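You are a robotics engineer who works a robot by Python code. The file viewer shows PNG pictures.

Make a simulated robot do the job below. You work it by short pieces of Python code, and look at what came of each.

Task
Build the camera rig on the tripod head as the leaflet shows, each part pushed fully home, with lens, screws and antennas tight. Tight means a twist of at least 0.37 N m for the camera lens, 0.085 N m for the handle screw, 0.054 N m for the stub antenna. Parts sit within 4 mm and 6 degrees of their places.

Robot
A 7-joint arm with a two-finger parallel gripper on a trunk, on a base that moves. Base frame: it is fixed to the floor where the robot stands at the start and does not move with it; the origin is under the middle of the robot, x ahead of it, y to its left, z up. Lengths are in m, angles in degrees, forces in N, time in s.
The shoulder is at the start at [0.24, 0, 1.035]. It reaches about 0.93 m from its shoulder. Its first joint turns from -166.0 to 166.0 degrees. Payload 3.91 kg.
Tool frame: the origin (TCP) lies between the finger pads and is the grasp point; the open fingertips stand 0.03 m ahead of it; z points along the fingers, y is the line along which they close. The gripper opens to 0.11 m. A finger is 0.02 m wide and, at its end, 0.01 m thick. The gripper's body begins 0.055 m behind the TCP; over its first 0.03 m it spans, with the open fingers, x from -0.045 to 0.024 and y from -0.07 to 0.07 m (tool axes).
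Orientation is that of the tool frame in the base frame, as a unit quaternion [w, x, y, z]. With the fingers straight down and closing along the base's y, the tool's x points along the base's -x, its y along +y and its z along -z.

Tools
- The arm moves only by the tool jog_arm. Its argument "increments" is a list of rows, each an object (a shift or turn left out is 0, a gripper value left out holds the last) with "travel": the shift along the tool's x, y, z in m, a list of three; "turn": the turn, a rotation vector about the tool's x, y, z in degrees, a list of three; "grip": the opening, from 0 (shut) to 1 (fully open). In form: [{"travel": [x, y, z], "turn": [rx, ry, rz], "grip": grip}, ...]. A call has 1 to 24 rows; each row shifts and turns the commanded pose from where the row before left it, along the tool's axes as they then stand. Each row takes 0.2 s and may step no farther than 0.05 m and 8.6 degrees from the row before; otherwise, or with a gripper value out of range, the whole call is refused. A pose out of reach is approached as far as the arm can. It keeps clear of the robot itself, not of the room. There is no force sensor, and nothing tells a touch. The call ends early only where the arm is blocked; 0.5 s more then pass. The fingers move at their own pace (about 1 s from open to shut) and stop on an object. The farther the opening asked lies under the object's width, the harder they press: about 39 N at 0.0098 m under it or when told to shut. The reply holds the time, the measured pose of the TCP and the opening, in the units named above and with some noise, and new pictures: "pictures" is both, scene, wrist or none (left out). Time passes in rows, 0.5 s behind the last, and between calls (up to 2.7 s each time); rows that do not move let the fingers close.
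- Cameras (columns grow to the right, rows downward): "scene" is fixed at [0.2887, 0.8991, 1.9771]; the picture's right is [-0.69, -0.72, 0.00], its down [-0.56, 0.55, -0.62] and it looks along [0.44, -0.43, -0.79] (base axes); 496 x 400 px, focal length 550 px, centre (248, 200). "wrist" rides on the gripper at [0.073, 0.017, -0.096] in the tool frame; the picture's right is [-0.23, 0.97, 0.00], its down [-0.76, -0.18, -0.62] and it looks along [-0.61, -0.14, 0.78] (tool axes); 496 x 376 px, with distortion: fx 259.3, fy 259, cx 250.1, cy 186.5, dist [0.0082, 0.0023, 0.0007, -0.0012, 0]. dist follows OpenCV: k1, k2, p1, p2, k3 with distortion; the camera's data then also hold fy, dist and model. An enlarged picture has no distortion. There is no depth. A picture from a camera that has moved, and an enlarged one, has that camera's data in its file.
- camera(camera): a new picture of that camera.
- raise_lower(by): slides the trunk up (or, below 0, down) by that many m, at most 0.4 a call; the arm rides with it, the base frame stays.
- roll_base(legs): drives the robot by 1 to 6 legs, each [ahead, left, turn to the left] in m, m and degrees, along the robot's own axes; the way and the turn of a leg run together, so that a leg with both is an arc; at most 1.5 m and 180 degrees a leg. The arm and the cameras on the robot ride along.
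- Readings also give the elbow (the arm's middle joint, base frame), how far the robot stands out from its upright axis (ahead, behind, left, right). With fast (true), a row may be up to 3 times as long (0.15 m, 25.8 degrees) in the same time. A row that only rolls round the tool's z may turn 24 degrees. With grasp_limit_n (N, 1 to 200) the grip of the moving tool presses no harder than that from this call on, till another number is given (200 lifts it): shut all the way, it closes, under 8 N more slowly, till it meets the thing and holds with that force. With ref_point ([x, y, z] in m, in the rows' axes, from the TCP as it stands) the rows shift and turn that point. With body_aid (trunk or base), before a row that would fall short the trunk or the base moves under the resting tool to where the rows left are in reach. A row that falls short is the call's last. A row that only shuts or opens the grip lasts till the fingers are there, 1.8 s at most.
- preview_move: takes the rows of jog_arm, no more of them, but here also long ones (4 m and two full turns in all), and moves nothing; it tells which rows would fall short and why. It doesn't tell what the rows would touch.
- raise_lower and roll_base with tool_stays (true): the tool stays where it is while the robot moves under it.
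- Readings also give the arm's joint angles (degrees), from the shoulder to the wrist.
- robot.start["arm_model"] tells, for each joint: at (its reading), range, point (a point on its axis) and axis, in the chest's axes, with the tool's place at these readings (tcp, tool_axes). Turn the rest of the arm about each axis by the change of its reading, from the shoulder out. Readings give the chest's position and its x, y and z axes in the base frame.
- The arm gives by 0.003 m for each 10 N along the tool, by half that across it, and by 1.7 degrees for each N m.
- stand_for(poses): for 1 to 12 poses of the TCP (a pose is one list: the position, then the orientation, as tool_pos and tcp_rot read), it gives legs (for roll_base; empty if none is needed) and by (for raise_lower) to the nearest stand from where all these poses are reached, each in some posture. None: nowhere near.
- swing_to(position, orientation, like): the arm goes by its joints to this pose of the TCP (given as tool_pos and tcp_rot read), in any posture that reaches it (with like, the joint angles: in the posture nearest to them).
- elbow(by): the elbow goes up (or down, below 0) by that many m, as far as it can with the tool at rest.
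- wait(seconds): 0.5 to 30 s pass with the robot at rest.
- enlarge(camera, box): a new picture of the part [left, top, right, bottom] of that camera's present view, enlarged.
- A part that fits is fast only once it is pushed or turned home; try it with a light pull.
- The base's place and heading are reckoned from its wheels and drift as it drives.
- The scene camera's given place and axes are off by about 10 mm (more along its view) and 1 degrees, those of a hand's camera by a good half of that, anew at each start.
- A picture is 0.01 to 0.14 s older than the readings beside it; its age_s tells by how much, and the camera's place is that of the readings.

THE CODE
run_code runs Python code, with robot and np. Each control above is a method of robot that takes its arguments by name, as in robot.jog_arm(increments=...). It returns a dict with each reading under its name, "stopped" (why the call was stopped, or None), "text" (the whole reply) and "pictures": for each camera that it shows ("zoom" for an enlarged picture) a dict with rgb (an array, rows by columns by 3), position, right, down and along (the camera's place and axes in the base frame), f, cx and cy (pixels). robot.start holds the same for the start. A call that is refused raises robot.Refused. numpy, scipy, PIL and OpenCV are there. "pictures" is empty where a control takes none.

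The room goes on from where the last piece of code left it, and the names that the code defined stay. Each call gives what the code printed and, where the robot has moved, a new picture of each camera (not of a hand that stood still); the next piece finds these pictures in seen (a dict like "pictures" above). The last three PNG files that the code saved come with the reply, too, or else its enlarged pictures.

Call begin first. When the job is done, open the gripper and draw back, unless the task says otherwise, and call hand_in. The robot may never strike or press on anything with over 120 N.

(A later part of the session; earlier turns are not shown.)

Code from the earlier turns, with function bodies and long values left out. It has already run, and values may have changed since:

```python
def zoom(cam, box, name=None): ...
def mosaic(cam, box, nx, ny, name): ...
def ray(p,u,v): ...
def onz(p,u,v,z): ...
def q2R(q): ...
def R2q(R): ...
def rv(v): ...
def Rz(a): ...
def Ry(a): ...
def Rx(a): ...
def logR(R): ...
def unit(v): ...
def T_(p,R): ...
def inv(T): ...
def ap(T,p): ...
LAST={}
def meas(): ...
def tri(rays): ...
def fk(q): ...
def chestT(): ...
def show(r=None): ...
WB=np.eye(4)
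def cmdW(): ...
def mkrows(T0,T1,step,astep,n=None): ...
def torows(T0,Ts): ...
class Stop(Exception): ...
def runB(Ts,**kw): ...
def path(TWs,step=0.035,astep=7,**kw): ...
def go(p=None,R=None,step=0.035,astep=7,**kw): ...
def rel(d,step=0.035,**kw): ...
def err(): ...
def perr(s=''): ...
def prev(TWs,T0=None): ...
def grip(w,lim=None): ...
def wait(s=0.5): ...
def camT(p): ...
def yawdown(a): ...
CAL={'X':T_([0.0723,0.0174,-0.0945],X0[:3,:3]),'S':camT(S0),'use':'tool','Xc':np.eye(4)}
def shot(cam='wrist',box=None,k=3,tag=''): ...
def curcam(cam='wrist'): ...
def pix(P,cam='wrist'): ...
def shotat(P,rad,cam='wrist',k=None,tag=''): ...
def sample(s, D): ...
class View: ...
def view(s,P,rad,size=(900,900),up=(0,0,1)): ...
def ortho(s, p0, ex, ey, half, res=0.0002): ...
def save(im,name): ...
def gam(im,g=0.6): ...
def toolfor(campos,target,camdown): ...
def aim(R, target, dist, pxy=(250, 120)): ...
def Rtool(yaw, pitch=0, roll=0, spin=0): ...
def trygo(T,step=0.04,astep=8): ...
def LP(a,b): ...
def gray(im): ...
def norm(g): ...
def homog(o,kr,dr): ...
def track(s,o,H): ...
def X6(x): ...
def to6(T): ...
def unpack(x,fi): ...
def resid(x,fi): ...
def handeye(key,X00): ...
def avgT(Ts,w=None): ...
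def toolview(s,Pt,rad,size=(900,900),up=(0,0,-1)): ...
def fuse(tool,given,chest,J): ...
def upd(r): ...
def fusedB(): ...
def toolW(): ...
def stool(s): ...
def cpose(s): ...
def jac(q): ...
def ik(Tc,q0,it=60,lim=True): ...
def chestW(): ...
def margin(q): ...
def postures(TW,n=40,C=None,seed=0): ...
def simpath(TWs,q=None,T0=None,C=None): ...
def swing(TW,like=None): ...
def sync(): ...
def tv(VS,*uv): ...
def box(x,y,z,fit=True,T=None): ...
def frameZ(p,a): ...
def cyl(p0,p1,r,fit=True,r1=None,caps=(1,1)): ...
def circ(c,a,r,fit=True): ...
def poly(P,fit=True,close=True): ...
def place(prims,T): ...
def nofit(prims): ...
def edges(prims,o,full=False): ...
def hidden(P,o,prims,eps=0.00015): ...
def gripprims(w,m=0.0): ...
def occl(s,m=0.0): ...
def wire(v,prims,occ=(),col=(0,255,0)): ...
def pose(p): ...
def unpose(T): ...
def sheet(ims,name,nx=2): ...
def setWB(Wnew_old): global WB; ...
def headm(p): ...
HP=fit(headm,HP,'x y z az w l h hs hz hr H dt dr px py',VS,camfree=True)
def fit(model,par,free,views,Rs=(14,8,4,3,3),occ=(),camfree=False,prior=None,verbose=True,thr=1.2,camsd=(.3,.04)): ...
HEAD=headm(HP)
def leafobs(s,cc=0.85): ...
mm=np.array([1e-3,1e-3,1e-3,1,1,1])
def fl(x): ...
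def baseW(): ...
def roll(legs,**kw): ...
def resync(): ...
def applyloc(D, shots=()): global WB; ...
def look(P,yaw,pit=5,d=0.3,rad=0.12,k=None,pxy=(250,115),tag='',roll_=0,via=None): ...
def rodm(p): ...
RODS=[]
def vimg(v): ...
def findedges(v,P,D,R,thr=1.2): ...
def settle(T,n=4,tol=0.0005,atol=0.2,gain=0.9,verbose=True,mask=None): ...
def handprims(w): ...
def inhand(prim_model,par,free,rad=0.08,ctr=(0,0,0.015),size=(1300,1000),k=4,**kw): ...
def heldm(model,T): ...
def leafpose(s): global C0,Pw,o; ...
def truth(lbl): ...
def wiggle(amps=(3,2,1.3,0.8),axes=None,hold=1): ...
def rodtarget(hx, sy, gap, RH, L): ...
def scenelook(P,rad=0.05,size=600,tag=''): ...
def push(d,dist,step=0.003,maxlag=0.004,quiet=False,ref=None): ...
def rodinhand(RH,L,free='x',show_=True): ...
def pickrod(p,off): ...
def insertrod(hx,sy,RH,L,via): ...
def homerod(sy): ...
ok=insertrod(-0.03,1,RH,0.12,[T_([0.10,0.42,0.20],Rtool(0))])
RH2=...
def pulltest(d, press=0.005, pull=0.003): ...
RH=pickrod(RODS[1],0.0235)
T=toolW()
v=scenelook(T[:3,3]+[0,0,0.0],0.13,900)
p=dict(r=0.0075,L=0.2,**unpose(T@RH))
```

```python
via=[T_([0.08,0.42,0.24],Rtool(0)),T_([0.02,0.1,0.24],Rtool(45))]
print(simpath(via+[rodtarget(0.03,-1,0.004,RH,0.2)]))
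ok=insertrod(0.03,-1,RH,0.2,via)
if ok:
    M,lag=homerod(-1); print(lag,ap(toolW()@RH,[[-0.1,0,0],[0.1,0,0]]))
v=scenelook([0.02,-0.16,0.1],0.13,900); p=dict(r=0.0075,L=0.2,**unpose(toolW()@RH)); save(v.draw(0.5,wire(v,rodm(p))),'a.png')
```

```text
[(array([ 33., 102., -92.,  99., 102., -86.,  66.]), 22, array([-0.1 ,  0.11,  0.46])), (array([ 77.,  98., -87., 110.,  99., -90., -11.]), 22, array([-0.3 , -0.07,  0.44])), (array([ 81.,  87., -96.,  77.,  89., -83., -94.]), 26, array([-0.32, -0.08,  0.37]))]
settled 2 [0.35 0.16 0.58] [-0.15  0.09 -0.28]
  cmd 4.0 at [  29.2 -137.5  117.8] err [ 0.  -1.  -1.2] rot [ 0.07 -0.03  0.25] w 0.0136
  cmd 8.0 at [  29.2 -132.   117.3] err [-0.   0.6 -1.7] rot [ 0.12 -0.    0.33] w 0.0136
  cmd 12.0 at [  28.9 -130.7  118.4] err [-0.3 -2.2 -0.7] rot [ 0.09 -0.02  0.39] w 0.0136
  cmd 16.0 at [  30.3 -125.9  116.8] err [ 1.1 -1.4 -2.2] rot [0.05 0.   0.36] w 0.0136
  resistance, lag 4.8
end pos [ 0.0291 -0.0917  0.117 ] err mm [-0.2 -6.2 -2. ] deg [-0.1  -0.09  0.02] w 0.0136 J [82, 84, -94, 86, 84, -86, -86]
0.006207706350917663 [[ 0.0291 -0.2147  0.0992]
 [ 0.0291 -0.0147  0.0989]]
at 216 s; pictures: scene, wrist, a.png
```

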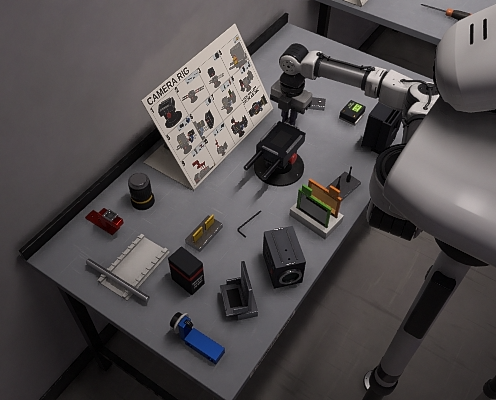

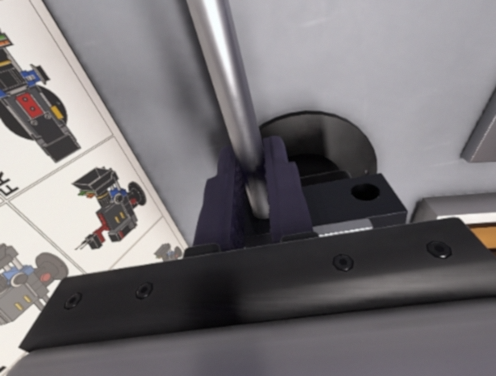

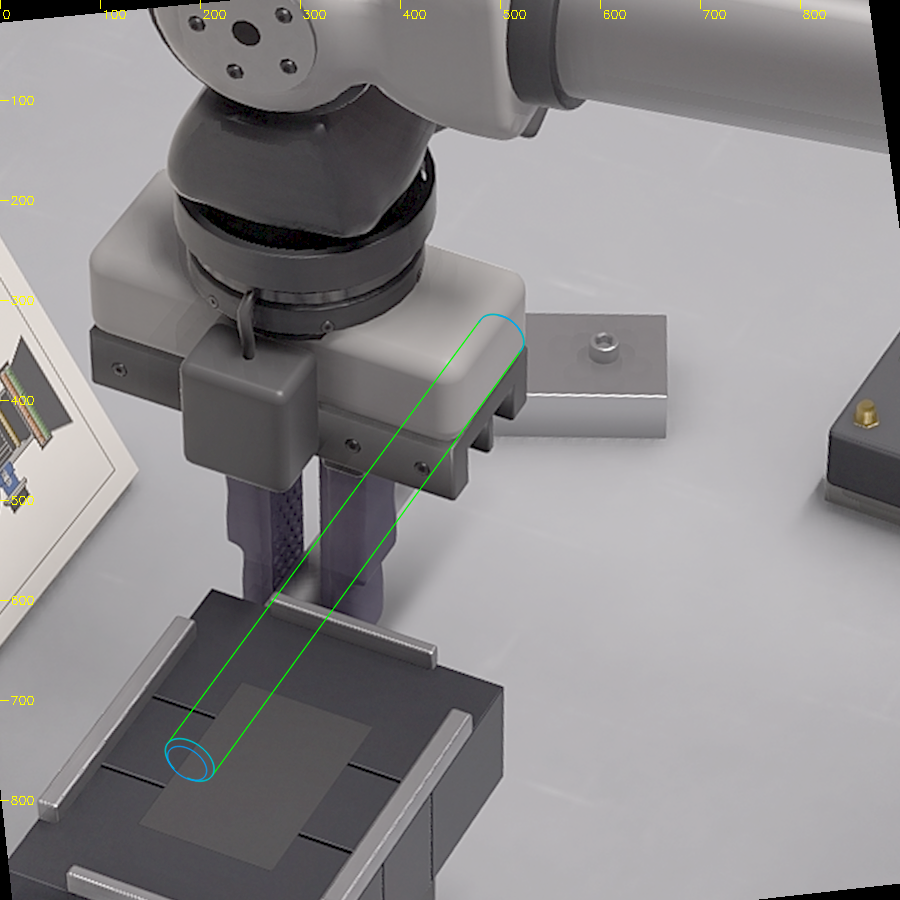

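```python
assert pulltest([0,1,0])
grip(0.03); rel([0,0,0.04],0.015); rel([0,0,0.08])
path([T_([0.02,0.1,0.25],Rtool(45))],0.04,8)
RH=pickrod(RODS[0],0.0235); print(RH[:3,3])
ok=insertrod(-0.03,-1,RH,0.2,via)
if ok:
    M,lag=homerod(-1); print(lag,ap(toolW()@RH,[[-0.1,0,0],[0.1,0,0]]))
```

```text
pulltest: pressed 0.5 pulled -0.3 pressed -0.3 rest -0.4
above pos [0.1458 0.5616 0.0726] err mm [-0.8 -4.1 -0.4] deg [-0.08  0.09 -0.06] w 0.0278 J [5, 82, -96, 65, 85, -82, 60]
settled 1 [0.11 0.94 1.38] [ 0.09 -0.12  0.02]
down pos [0.1457 0.5658 0.0356] err mm [-1.3 -2.3 -2.6] deg [-0.11  0.15 -0.05] w 0.0278 J [4, 79, -96, 62, 83, -79, 59]
closed pos [0.1458 0.5656 0.0357] err mm [-1.2 -2.5 -2.5] deg [-0.1   0.16 -0.01] w 0.0134 J [4, 79, -96, 62, 83, -79, 59]
[0.0227 0.     0.0152]
settled 3 [ 0.09 -0.    0.32] [-0.04  0.17  0.19]
  cmd 4.0 at [ -29.9 -137.1  113.7] err [-1.4 -0.4 -0.5] rot [-0.08 -0.25 -0.23] w 0.0134
  cmd 8.0 at [ -30.4 -133.7  113.7] err [-1.9 -0.9 -0.5] rot [-0.1  -0.2  -0.13] w 0.0134
  cmd 12.0 at [ -29.9 -130.4  113.5] err [-1.5 -1.7 -0.7] rot [-0.09 -0.24 -0.12] w 0.0134
  cmd 16.0 at [ -30.5 -125.8  113.1] err [-2.  -1.1 -1.1] rot [-0.09 -0.25 -0.07] w 0.0134
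  resistance, lag 6.1
end pos [-0.0295 -0.0929  0.1139] err mm [-1.  -7.2 -0.3] deg [-0.17 -0.27 -0.1 ] w 0.0134 J [92, 79, -91, 97, 78, -90, -85]
0.007179764130679667 [[-0.0295 -0.2156  0.0988]
 [-0.0294 -0.0156  0.0987]]
at 253 s; pictures: scene, wrist
```

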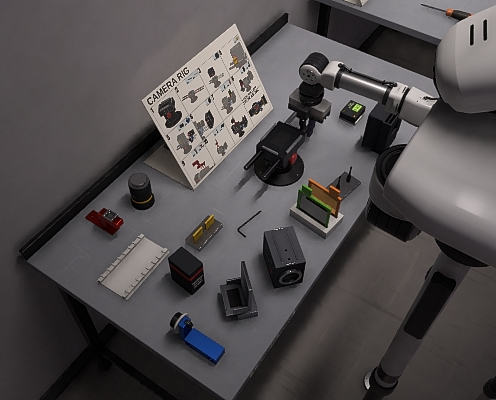

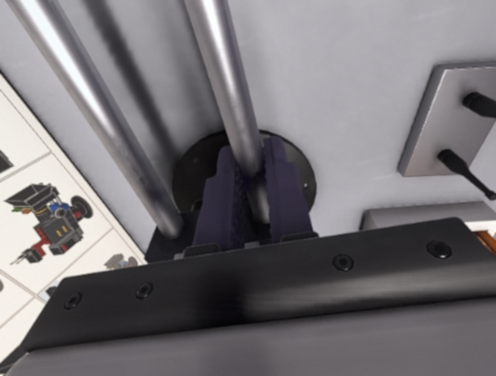

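```python
assert pulltest([0,1,0])
grip(0.03); rel([0,0,0.04],0.015); rel([0,0,0.10])
def elbowup(j2=105):
    for i in range(3):
        q=LAST['joint angles']
        if q[1]>j2-4: break
        r=upd(robot.elbow(by=float(0.36*(np.sin(np.radians(j2-90))-np.sin(np.radians(q[1]-90))))))
    print('J',LAST['joint angles'],'elbow',ap(WB,LAST['elbow']))
elbowup(); grip(0.11)
s=look([0,-0.04,0.10],0,0,0.36,0.2,k=3.5,pxy=(250,100))
v=view(s,[0,-0.04,0.1],0.2,(1600,800))
p=fit(headm,HP,'x y z az',[v],Rs=(5,3,3))
RODP=[dict(x=hx,y=sy*(0.015+L/2),z=0.099,az=90,ay=0,L=L,r=0.0075) for hx in (-0.03,0.03) for sy,L in ((1,0.12),(-1,0.2))]
for r_ in RODP: fit(rodm,r_,'x y az',[v],Rs=(6,4,3),occ=HEAD)
RODPR=sum([rodm(r_) for r_ in RODP],[])
save(v.draw(0.6,wire(v,RODPR+HEAD)),'a.png')
```

```text
pulltest: pressed 0.2 pulled 0.0 pressed 0.5 rest 0.5
J [91.0, 106.0, -95.4, 96.0, 105.5, -83.3, -86.8] elbow [-0.386  -0.081   0.4889]
look pos [-0.041  -0.0303  0.338 ] err mm [-0.6 -1.1 -0. ] deg [-0.22 -0.16  0.02] w 0.1098 J [94, 111, -82, 103, 112, -92, 12]
fit n [585] med px 0.75 x=0.28(0.06) y=-0.54(0.04) z=119.36(0.19) az=0.05(0.05)
fit n [43] med px 0.94 x=-30.18(0.21) y=75.55(0.15) az=89.91(0.33)
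fit n [47] med px 0.28 x=-29.81(0.14) y=-116.72(0.18) az=90.12(0.12)
fit n [44] med px 0.95 x=29.73(0.21) y=75.60(0.16) az=89.86(0.35)
fit n [42] med px 0.28 x=30.28(0.17) y=-116.02(0.21) az=90.08(0.18)
at 264 s; pictures: scene, wrist, a.png
```

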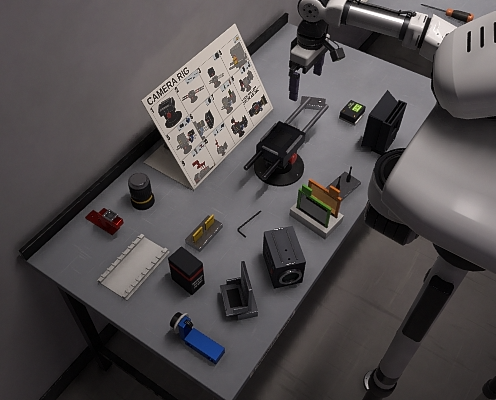

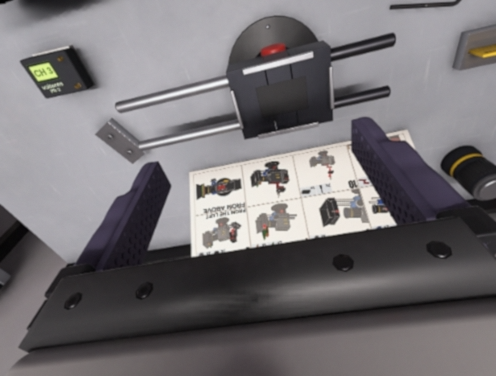

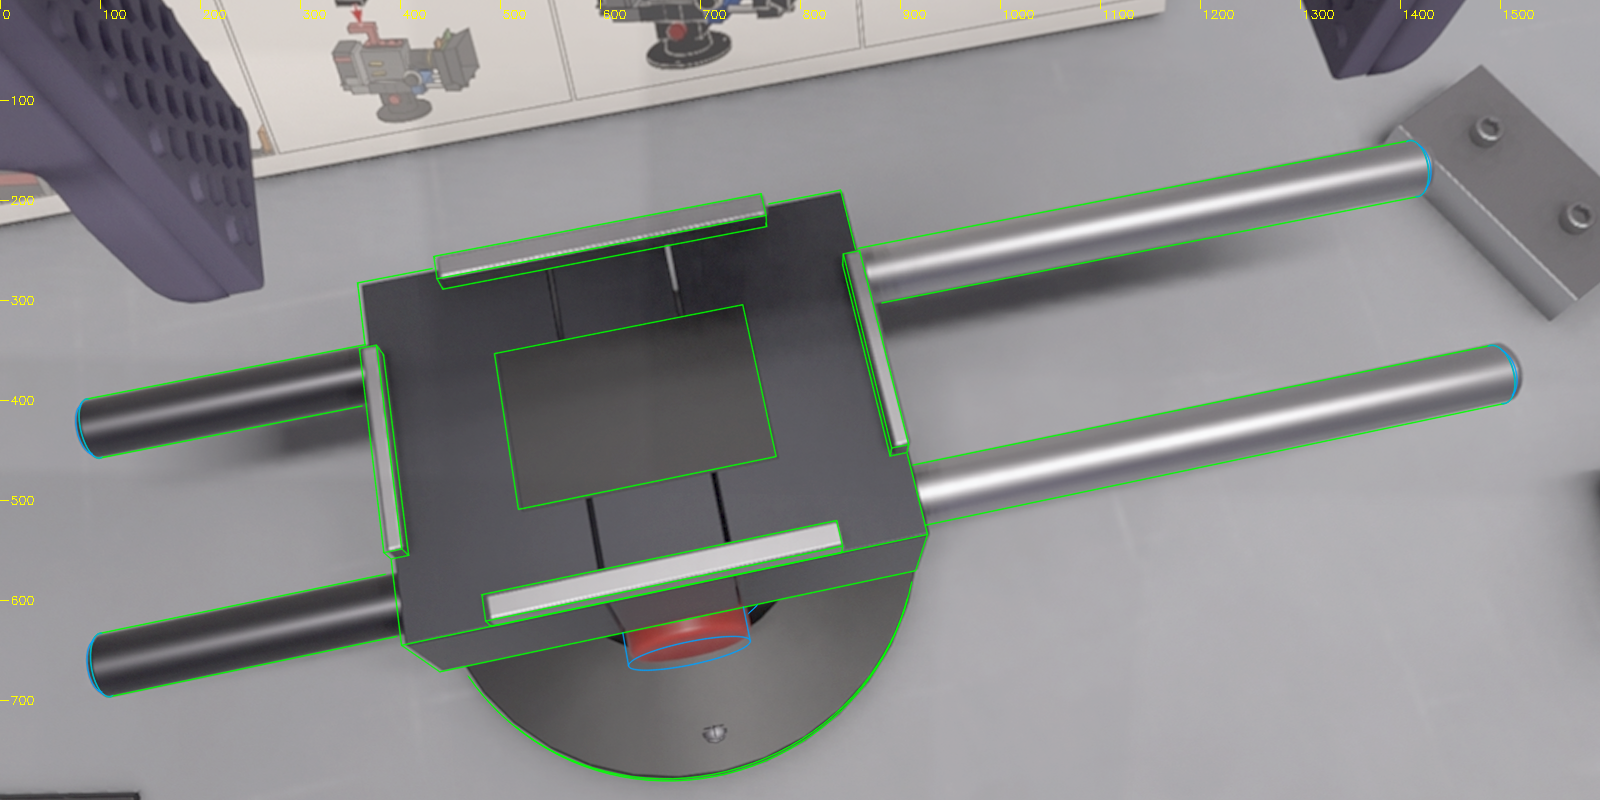

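```python
def reloc(yaw=0,pit=12,P=(0.05,0,0.10),d=0.36,via=None,model=None,dry=False):
    s=look(P,yaw,pit,d,0.2,k=3.5,via=via,tag='loc')
    return relocshot(s,dry)
RIG=[]
def relocshot(s,dry=False,ctr=(0,-0.03,0.1)):
    v=view(s,ctr,0.2,(1600,1000))
    m=lambda p: place(HEAD+RODPR+RIG,pose(p))
    p=dict(x=0,y=0,z=0,az=0)
    try:
        Tt,n=leafpose(s); D=Tt@inv(cpose(s)@inv(CAL['X'])); print('leaflet',n,(to6(D)/mm).round(2))
        q=unpose(inv(D)); p.update(x=q['x'],y=q['y'],az=q['az'])
    except Exception as e: print('no leaflet',repr(e)[:80])
    p=fit(m,p,'x y z az',[v],Rs=(20,12,6,3,3),prior={'z':0.4})
    save(v.draw(0.6,wire(v,m(p))),'loc.png')
    if not dry:
        applyloc(inv(pose(dict(p,z=0))),[s])
    return s
path([T_([-0.05,0.15,0.33],Rtool(0,5))]); 
roll([[-0.14,-0.10,0]]); resync(); s=reloc()
```

```text
base [-0.7961  0.1662] 0.2
look pos [-0.0542  0.0142  0.3148] err mm [ 0.3 -0.8  0.8] deg [-0.09  0.03 -0.03] w 0.1098 J [71, 103, -81, 103, 98, -86, 34]
leaflet 362 [ 2.9   2.69  0.18  0.05  0.05 -0.1 ]
fit n [774] med px 0.69 x=-2.86(0.06) y=-2.57(0.03) z=0.12(0.12) az=0.15(0.03)
at 271 s; pictures: scene, wrist, loc.png
```

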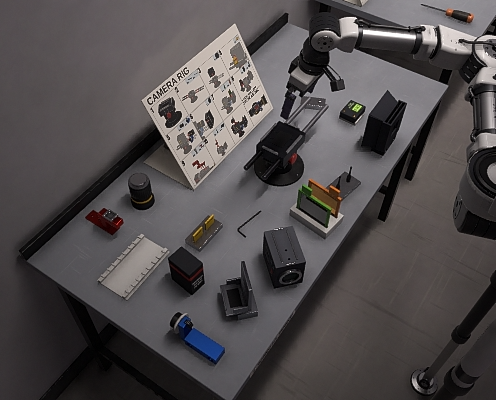

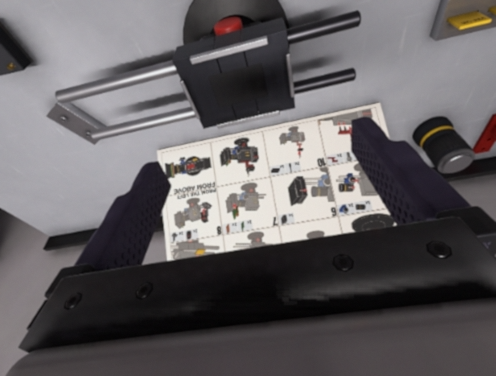

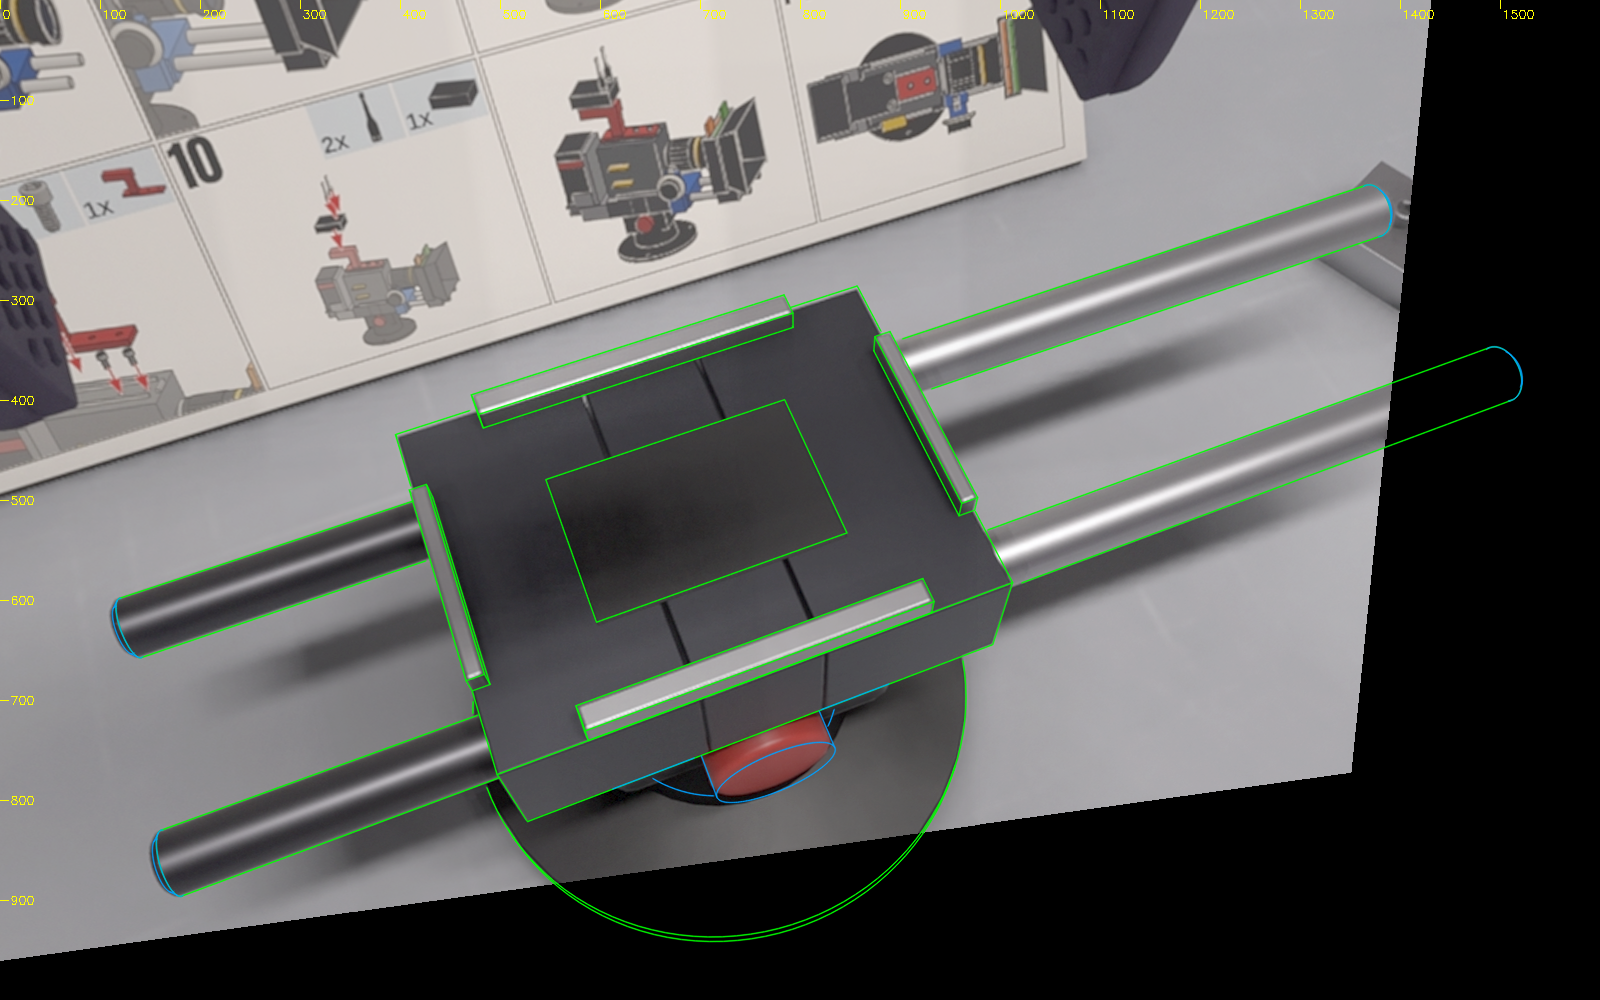

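```python
BC=np.array([-0.185,0.315,0.06])
BS=[look(BC,-25,15,0.32,0.11,k=5,via=[T_([-0.12,0.2,0.33],Rtool(0,5))]),look(BC,-105,15,0.32,0.11,k=5)]
VS=[view(s,BC,0.105,(1000,1000)) for s in BS if s]
for v,n in zip(VS,'abc'): save(v.draw(0.55),n+'.png')
```

```text
look pos [-0.2656  0.366   0.2412] err mm [-2.7  1.9  4.6] deg [ 0.02 -0.16 -0.06] w 0.1098 J [28, 106, -86, 137, 93, -91, 134]
SKIP would fall short: row 1 (row 1: joint 2, 7 at its end (1 is at the shoulder); short by 0.019 m and 14.0 degrees; another posture of the arm reaches the last pose; with body_aid the robot looks for a place from which the rows are in reach)
at 275 s; pictures: scene, wrist, a.png
```

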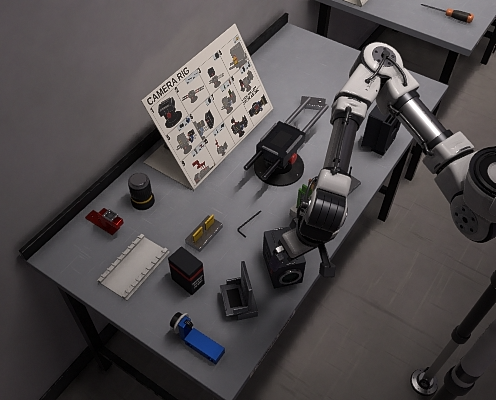

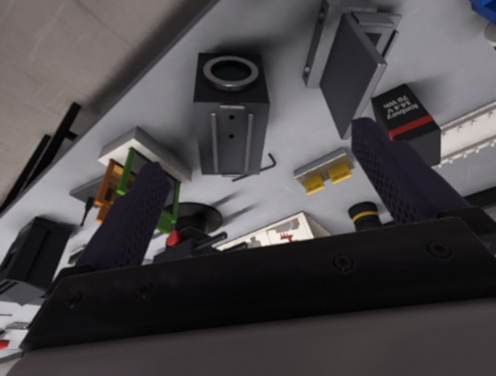

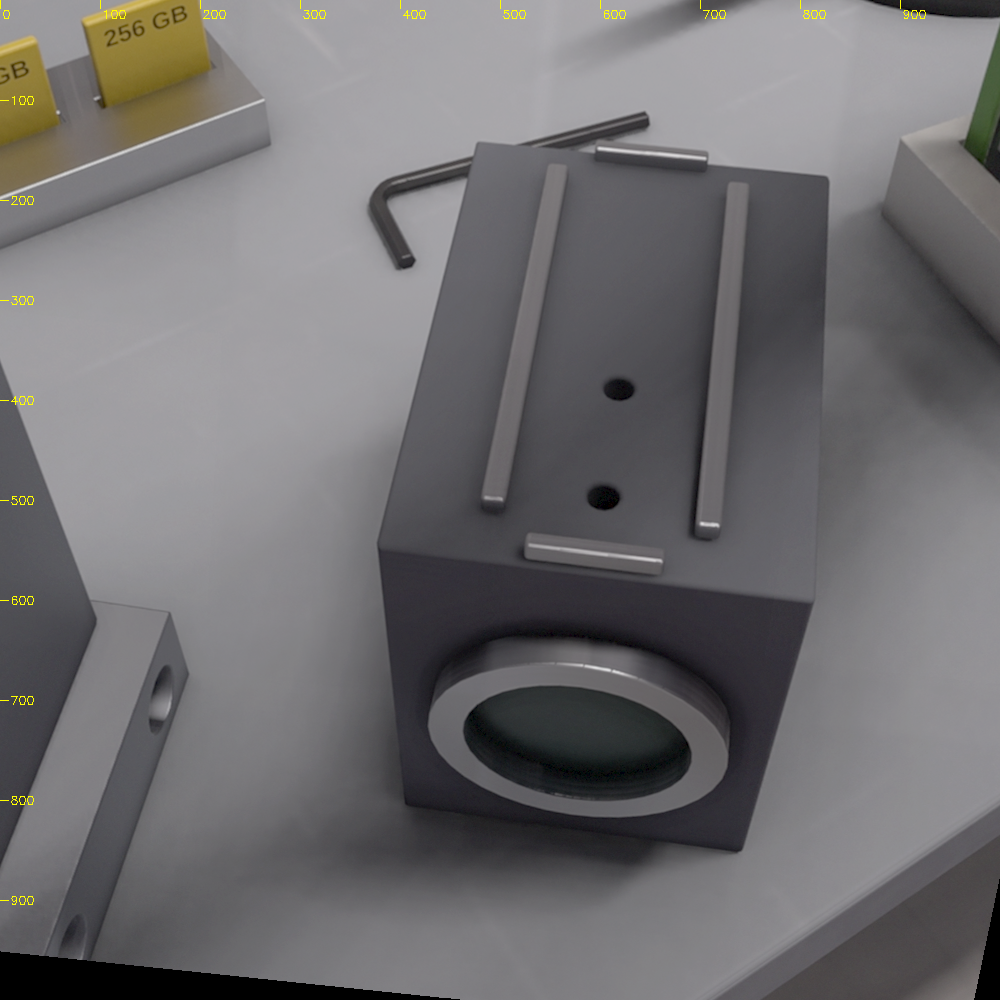

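```python
BS=[BS[0],look(BC,45,10,0.32,0.11,k=5)]
VS=[view(s,BC,0.105,(1000,1000)) for s in BS if s]
save(VS[1].draw(0.55),'b.png')
v=VS[0]
for z in (0.098,0.10,0.102): print(z,[v.onz(*uv,z) for uv in [(379,546),(812,603),(829,178),(477,143)]])
print(v.onz(405,803,0),v.onz(741,851,0))
```

```text
look pos [-0.2482  0.2703  0.2446] err mm [-1.6  0.6  0.7] deg [ 0.   -0.06  0.16] w 0.1098 J [57, 94, -80, 143, 94, -85, 42]
0.098 [array([-0.2065,  0.3543,  0.098 ]), array([-0.2571,  0.2985,  0.098 ]), array([-0.1752,  0.2249,  0.098 ]), array([-0.1246,  0.2816,  0.098 ])]
0.1 [array([-0.2078,  0.3549,  0.1   ]), array([-0.2579,  0.2997,  0.1   ]), array([-0.1768,  0.2267,  0.1   ]), array([-0.1267,  0.2829,  0.1   ])]
0.102 [array([-0.2091,  0.3555,  0.102 ]), array([-0.2588,  0.3008,  0.102 ]), array([-0.1784,  0.2285,  0.102 ]), array([-0.1287,  0.2842,  0.102 ])]
[-0.2067  0.3546  0.    ] [-0.2571  0.2986  0.    ]
at 278 s; pictures: scene, wrist, b.png
```

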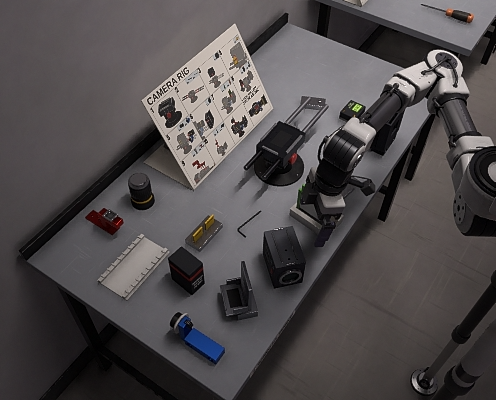

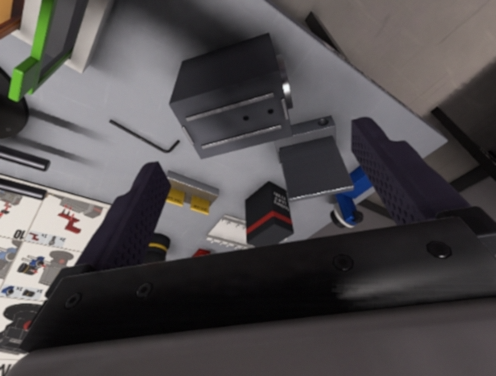

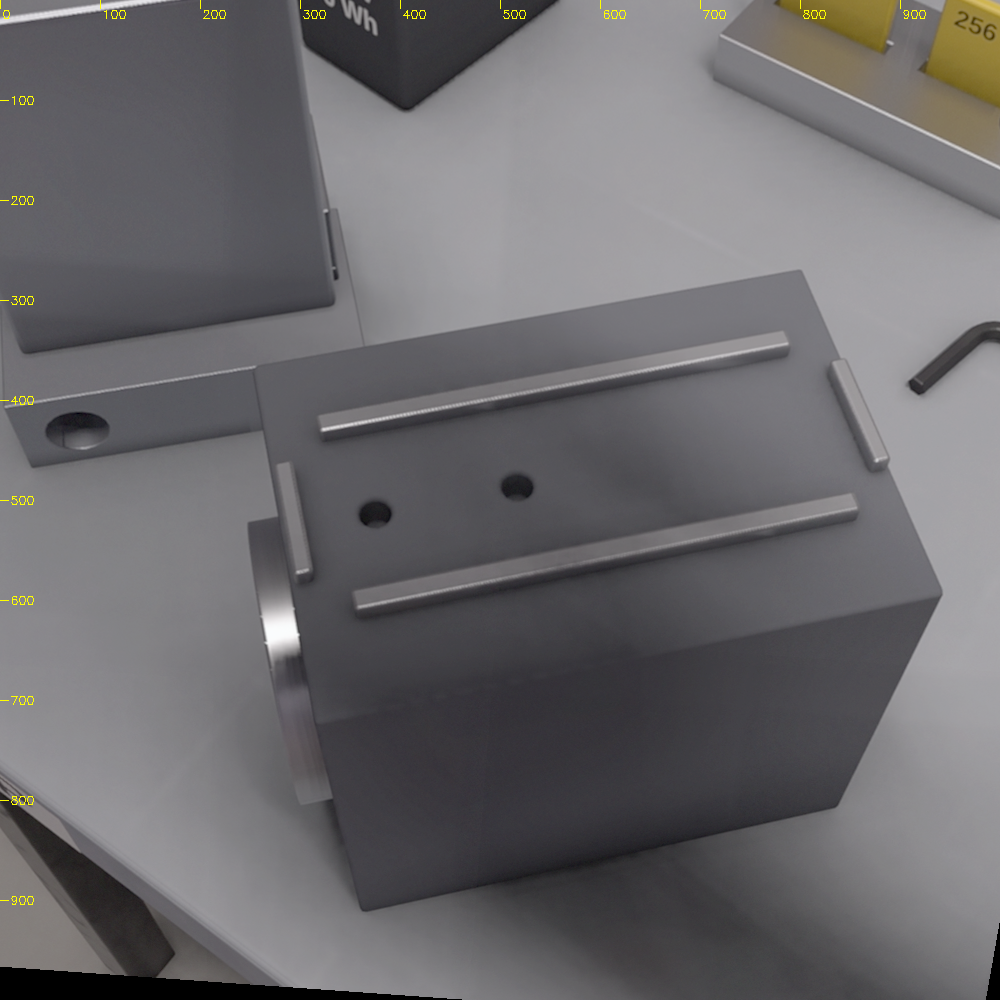

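```python
print(tv(VS,(619,389),(517,487)),tv(VS,(603,497),(375,514)))
def bodym(p):
    w,l,h=p['w']/2,p['l']/2,p['h']
    pr=[box((-w,w),(-l,l),(0,h)),cyl([0,-l,p['lz']],[0,-l-p['lt'],p['lz']],p['lr']),circ([0,-l-p['lt'],p['lz']],[0,1,0],p['li'])]
    for sx in (-1,1):
        pr.append(box((sx*p['ri'],sx*p['ro']),(-p['rl'],p['rl']),(h,h+p['rh'])))
        pr.append(box((-p['el'],p['el']),(sx*p['ei'],sx*p['eo']),(h,h+p['rh'])))
    pr+=[circ([0,p['s1'],h],[0,0,1],p['sr']),circ([0,p['s2'],h],[0,0,1],p['sr'])]
    return place(pr,pose(p))
BP=dict(x=-0.1909,y=0.2898,z=0,az=-131.7,w=0.076,l=0.110,h=0.098,lz=0.05,lt=0.008,lr=0.029,li=0.022,ri=0.017,ro=0.021,rl=0.045,rh=0.003,el=0.012,ei=0.051,eo=0.054,s1=-0.04,s2=-0.013,sr=0.003)
BP=fit(bodym,BP,'x y az w l h lz lt lr li s1 s2 sr',VS,Rs=(20,14,8,4))
BP=fit(bodym,BP,'x y z az w l h lz lt lr li s1 s2 sr ri ro rl rh el ei eo',VS,Rs=(6,4,3,3),camfree=True,prior={'z':0.3})
sheet([v.draw(0.55,wire(v,bodym(BP)))[100:950,100:980] for v in VS],'a.png')
```

```text
(array([-0.2018,  0.2991,  0.1006]), array([0.36, 0.36])) (array([-0.221 ,  0.3164,  0.1005]), array([0.42, 0.42]))
fit n [793, 734] med px 0.89 x=-192.28(0.03) y=291.09(0.02) az=-131.70(0.02) w=75.02(0.12) l=110.04(0.15) h=100.40(0.05) lz=51.36(0.15) lt=6.15(0.11) lr=29.03(0.05) li=22.16(0.09) s1=-38.33(0.10) s2=-12.22(0.09) sr=2.84(0.05)
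fit n [830, 742] med px 0.52 x=-192.35(0.30) y=291.22(0.23) z=0.05(0.28) az=-131.73(0.04) w=75.38(0.16) l=109.69(0.19) h=99.61(0.29) lz=51.65(0.34) lt=6.86(0.11) lr=28.98(0.06) li=22.12(0.09) s1=-38.05(0.09) s2=-12.03(0.07) sr=2.91(0.04) ri=16.80(0.05) ro=20.80(0.05) rl=44.58(0.07) rh=4.35(0.07) el=11.68(0.03) ei=50.70(0.08) eo=53.65(0.08)
at 278 s; pictures: a.png
```

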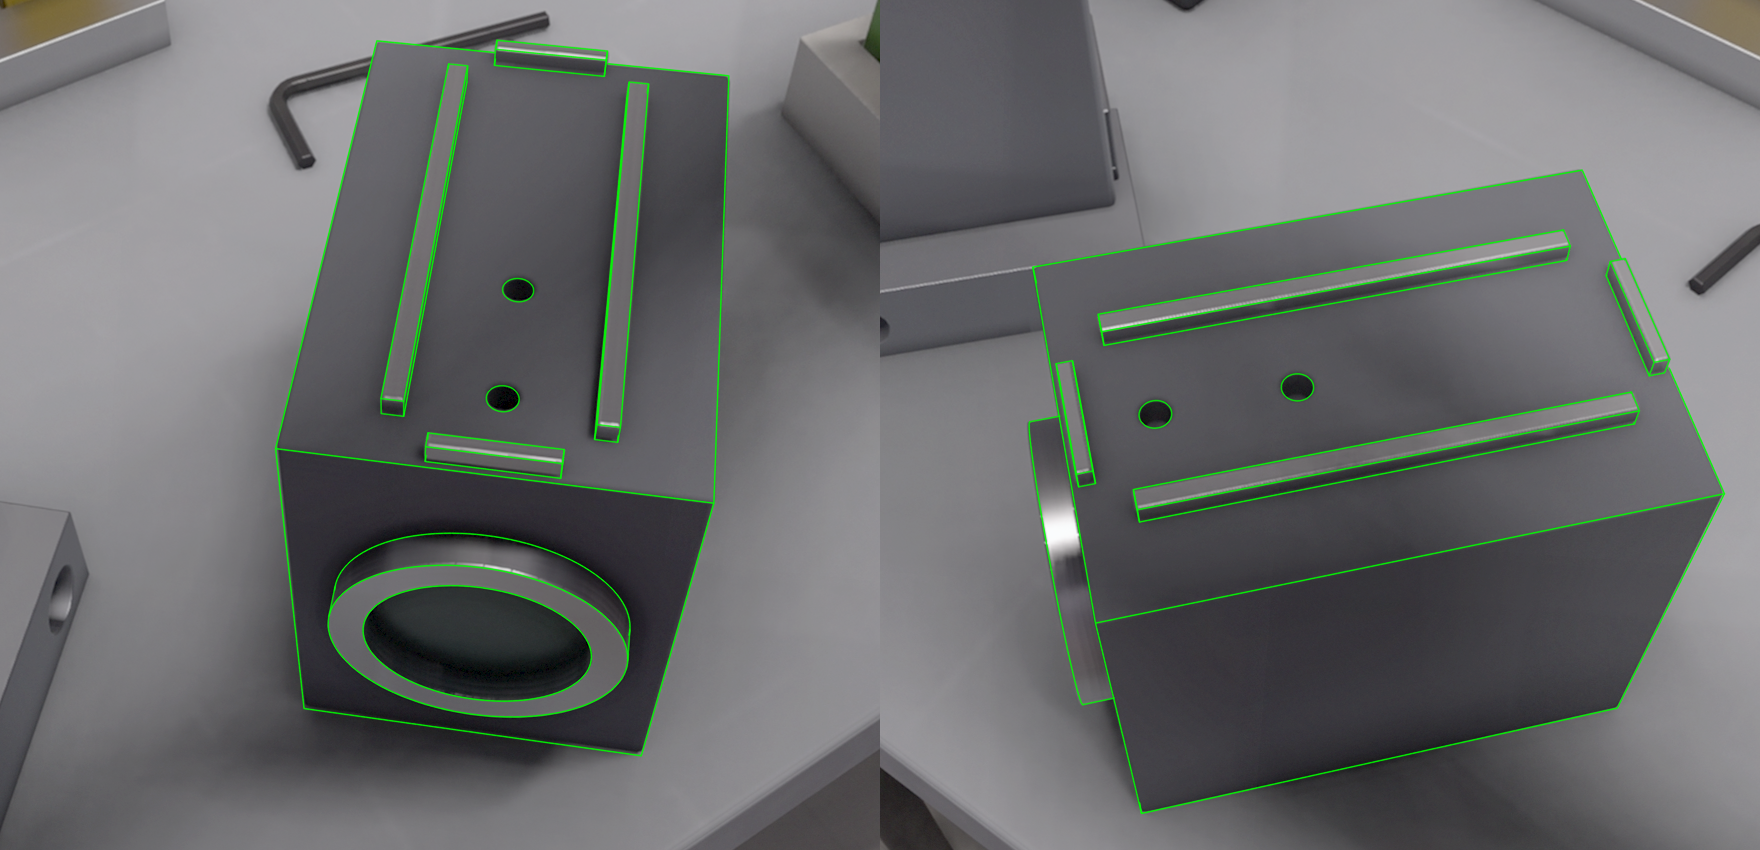

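```python
TB=pose(dict(BP,z=0)); BP.update(w=0.076,l=0.11,h=0.1,lz=0.052,lt=0.007,lr=0.029,li=0.022,ri=0.017,ro=0.021,rl=0.045,rh=0.004,el=0.012,ei=0.051,eo=0.054,s1=-0.038,s2=-0.012,sr=0.003)
print('battery plate corners in body frame',ap(inv(TB),[VS[0].onz(188,674,0),VS[1].onz(33,466,0)]),'filter stand',ap(inv(TB),VS[0].onz(883,212,0)))
G=TB@T_([0,0,0.085],Rtool(90)); Rg=G[:3,:3]
P1=[T_(G[:3,3]+[0,0,0.13],Rg),T_(G[:3,3]+[0,0,0.06],Rg),G]; print(simpath(P1),prev(P1))
grip(0.094)
path(P1[:2]); wait(); settle(P1[1],n=2,tol=0.001,atol=0.3,gain=0.7)
rel([0,0,-0.06],0.015); perr('down')
print(grip(0.0)); wait(); Tg=toolW(); perr('closed'); BH=inv(Tg)@TB; print(to6(BH))
rel([0,0,0.02],0.008); perr(); rel([0,0,0.06],0.02); wait(); perr()
T=toolW(); s=shot('wrist',box=[60,0,440,250],k=3); v,T=toolview(s,[0.03,0,0.04],0.11,(1200,1000))
save(v.draw(0.55,wire(v,bodym(dict(BP,**unpose(T@BH))))),'a.png')
```

```text
battery plate corners in body frame [[-0.0951 -0.0281  0.    ]
 [-0.0977 -0.1178  0.    ]] filter stand [0.0681 0.1604 0.    ]
[(array([ 45.,  98., -89., 127.,  97., -86., 123.]), 5, array([-0.28, -0.06,  0.44])), (array([ 44.,  94., -98., 127.,  88., -81., 124.]), 19, array([-0.27, -0.06,  0.4 ])), (array([  43.,   89., -106.,  125.,   80.,  -78.,  125.]), 21, array([-0.27, -0.05,  0.37]))] every row is in reach
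settled 2 [-0.11  0.22 -1.96] [ 0.07 -0.25  0.31]
down pos [-0.1925  0.2901  0.0868] err mm [ 0.8 -2.1 -1.2] deg [ 0.02  0.26 -0.02] w 0.0938 J [43, 92, -105, 126, 83, -77, 125]
0.076
closed pos [-0.1924  0.2904  0.0867] err mm [ 1.  -1.7 -1.3] deg [ 0.1   0.17 -0.01] w 0.076 J [43, 92, -105, 126, 82, -77, 125]
[   0.0003    0.0007    0.0867 -127.0032  127.5169   -0.2301]
 pos [-0.1929  0.2913  0.1069] err mm [ 0.4 -0.9 -1.1] deg [0.07 0.18 0.  ] w 0.076 J [43, 93, -103, 126, 84, -78, 125]
 pos [-0.1927  0.2914  0.1663] err mm [ 0.6 -0.8 -1.7] deg [ 0.07  0.2  -0.11] w 0.076 J [45, 97, -95, 127, 92, -82, 124]
at 290 s; pictures: scene, wrist, a.png
```

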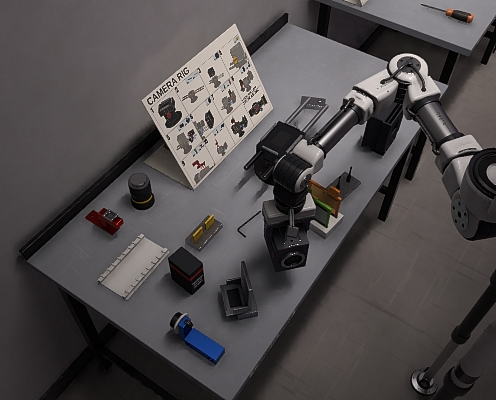

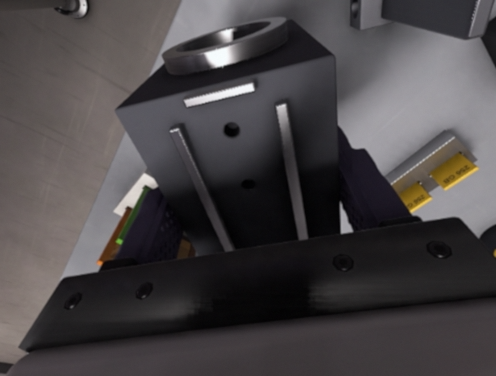

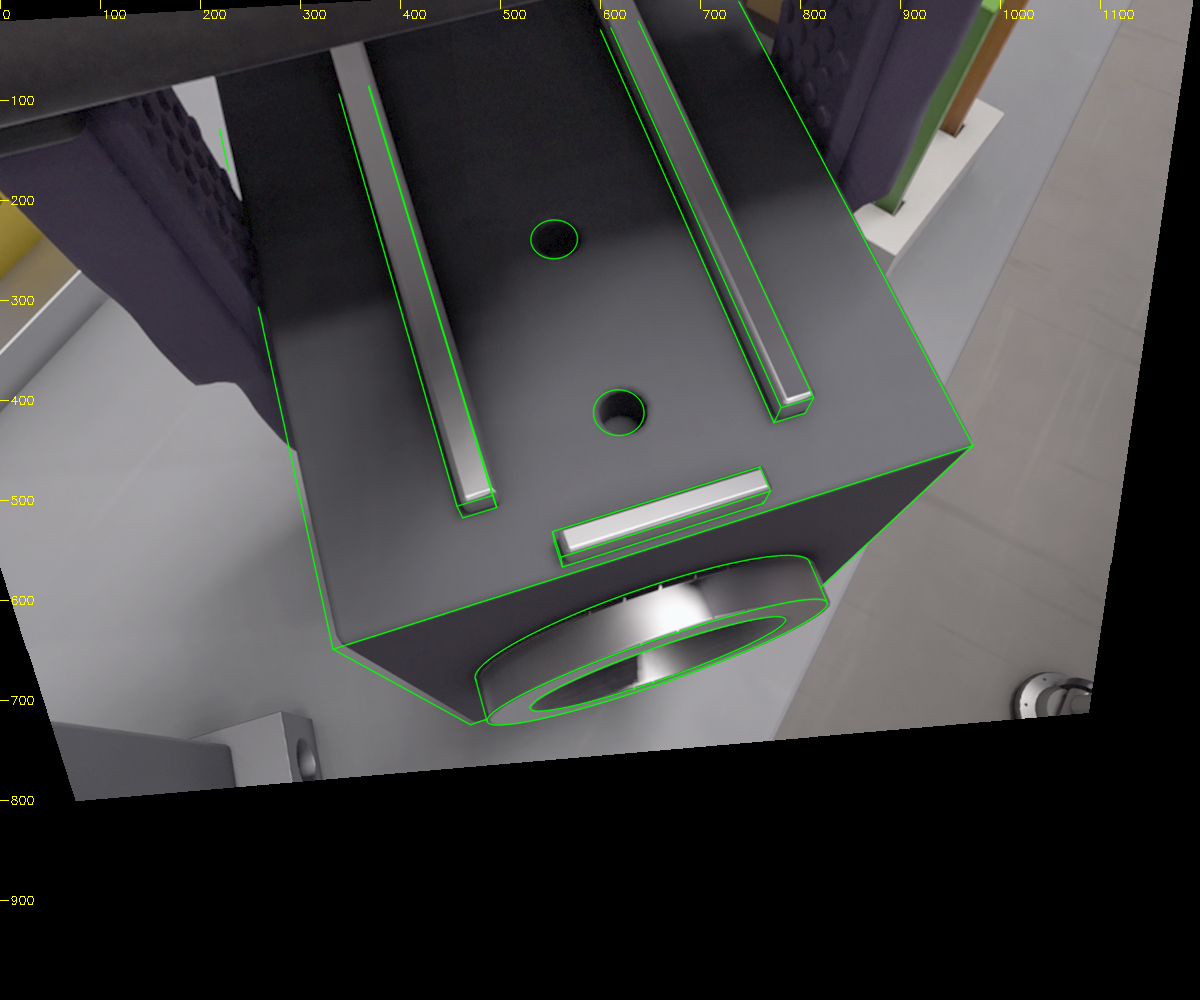

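```python
def fitheld(model,dims,H,free='x y z ax ay az',s=None,ctr=(0.02,0,0.03),rad=0.1,size=(1200,1000),Rs=(10,6,4,3),name='a.png',prior=None,box_=(60,0,440,250),k=3,occ=(),extra=()):
    # pose of a held part in the tool frame; the free parameters are a correction in the part's frame
    s=s or shot('wrist',box=list(box_),k=k,tag='held'); v,T=toolview(s,ctr,rad,size)
    m=lambda p: model(dict(p,**unpose(T@H@pose(p))))
    p=fit(m,dict(dims,x=0,y=0,z=0,ax=0,ay=0,az=0),free,[v],Rs=Rs,prior=prior,occ=occ)
    if name: save(v.draw(0.55,wire(v,m(p)+list(extra),occ)),name)
    fitheld.v=v; fitheld.p=p
    return H@pose(p)
BH=fitheld(bodym,BP,BH,s=s,name=None); print(to6(BH))
TBf=T_([0,0,0.12],np.eye(3))
def tgt(Tpart,H,d=(0,0,0)): return T_(np.array(d,float),np.eye(3))@Tpart@inv(H)
P1=[T_([-0.18,0.29,0.27],Rg),T_([-0.07,0.12,0.29],Rtool(30)),tgt(TBf,BH,(0,0,0.06)),tgt(TBf,BH,(0,0,0.012))]
print(simpath(P1),prev(P1))
path(P1[:3],0.03,6); wait(); path(P1[3:],0.012); wait(); settle(P1[3],n=3,tol=0.0007,atol=0.3,gain=0.6)
BH2=fitheld(bodym,BP,BH,extra=HEAD+RODPR)
v=scenelook([0,0.02,0.14],0.09,900); save(v.draw(0.5,wire(v,bodym(dict(BP,**unpose(toolW()@BH2)))+HEAD)),'b.png')
print(unpose(toolW()@BH2))
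```

```text
fit n [529] med px 0.87 x=0.89(0.14) y=-0.34(0.08) z=-0.82(0.11) ax=-0.37(0.05) ay=-0.15(0.07) az=-0.06(0.06)
[   0.0006   -0.0002    0.0876  126.9974 -127.3701   -0.3484]
[(array([ 46., 103., -82., 123., 105., -89., 120.]), 20, array([-0.29, -0.06,  0.47])), (array([  58.,   96.,  -78.,  104.,   99., -100.,   17.]), 15, array([-0.34, -0.12,  0.43])), (array([  58.,   93.,  -80.,   83.,   92., -100.,  -65.]), 14, array([-0.34, -0.12,  0.41])), (array([ 59.,  89., -83.,  84.,  89., -97., -65.]), 17, array([-0.34, -0.12,  0.38]))] every row is in reach
settled 3 [ 0.29  1.08 -1.24] [0.05 0.31 0.07]
fit n [544] med px 1.06 x=-0.57(0.15) y=0.03(0.08) z=-0.25(0.11) ax=-0.01(0.06) ay=0.30(0.08) az=0.14(0.06)
{'x': np.float64(-0.00037767039911575513), 'y': np.float64(-0.0011287948672613554), 'z': np.float64(0.1329899333417225), 'az': np.float64(0.06758499277494806), 'ay': np.float64(-0.017465591818875765), 'ax': np.float64(-0.06925651837232746)}
at 302 s; pictures: scene, wrist, a.png, b.png
```

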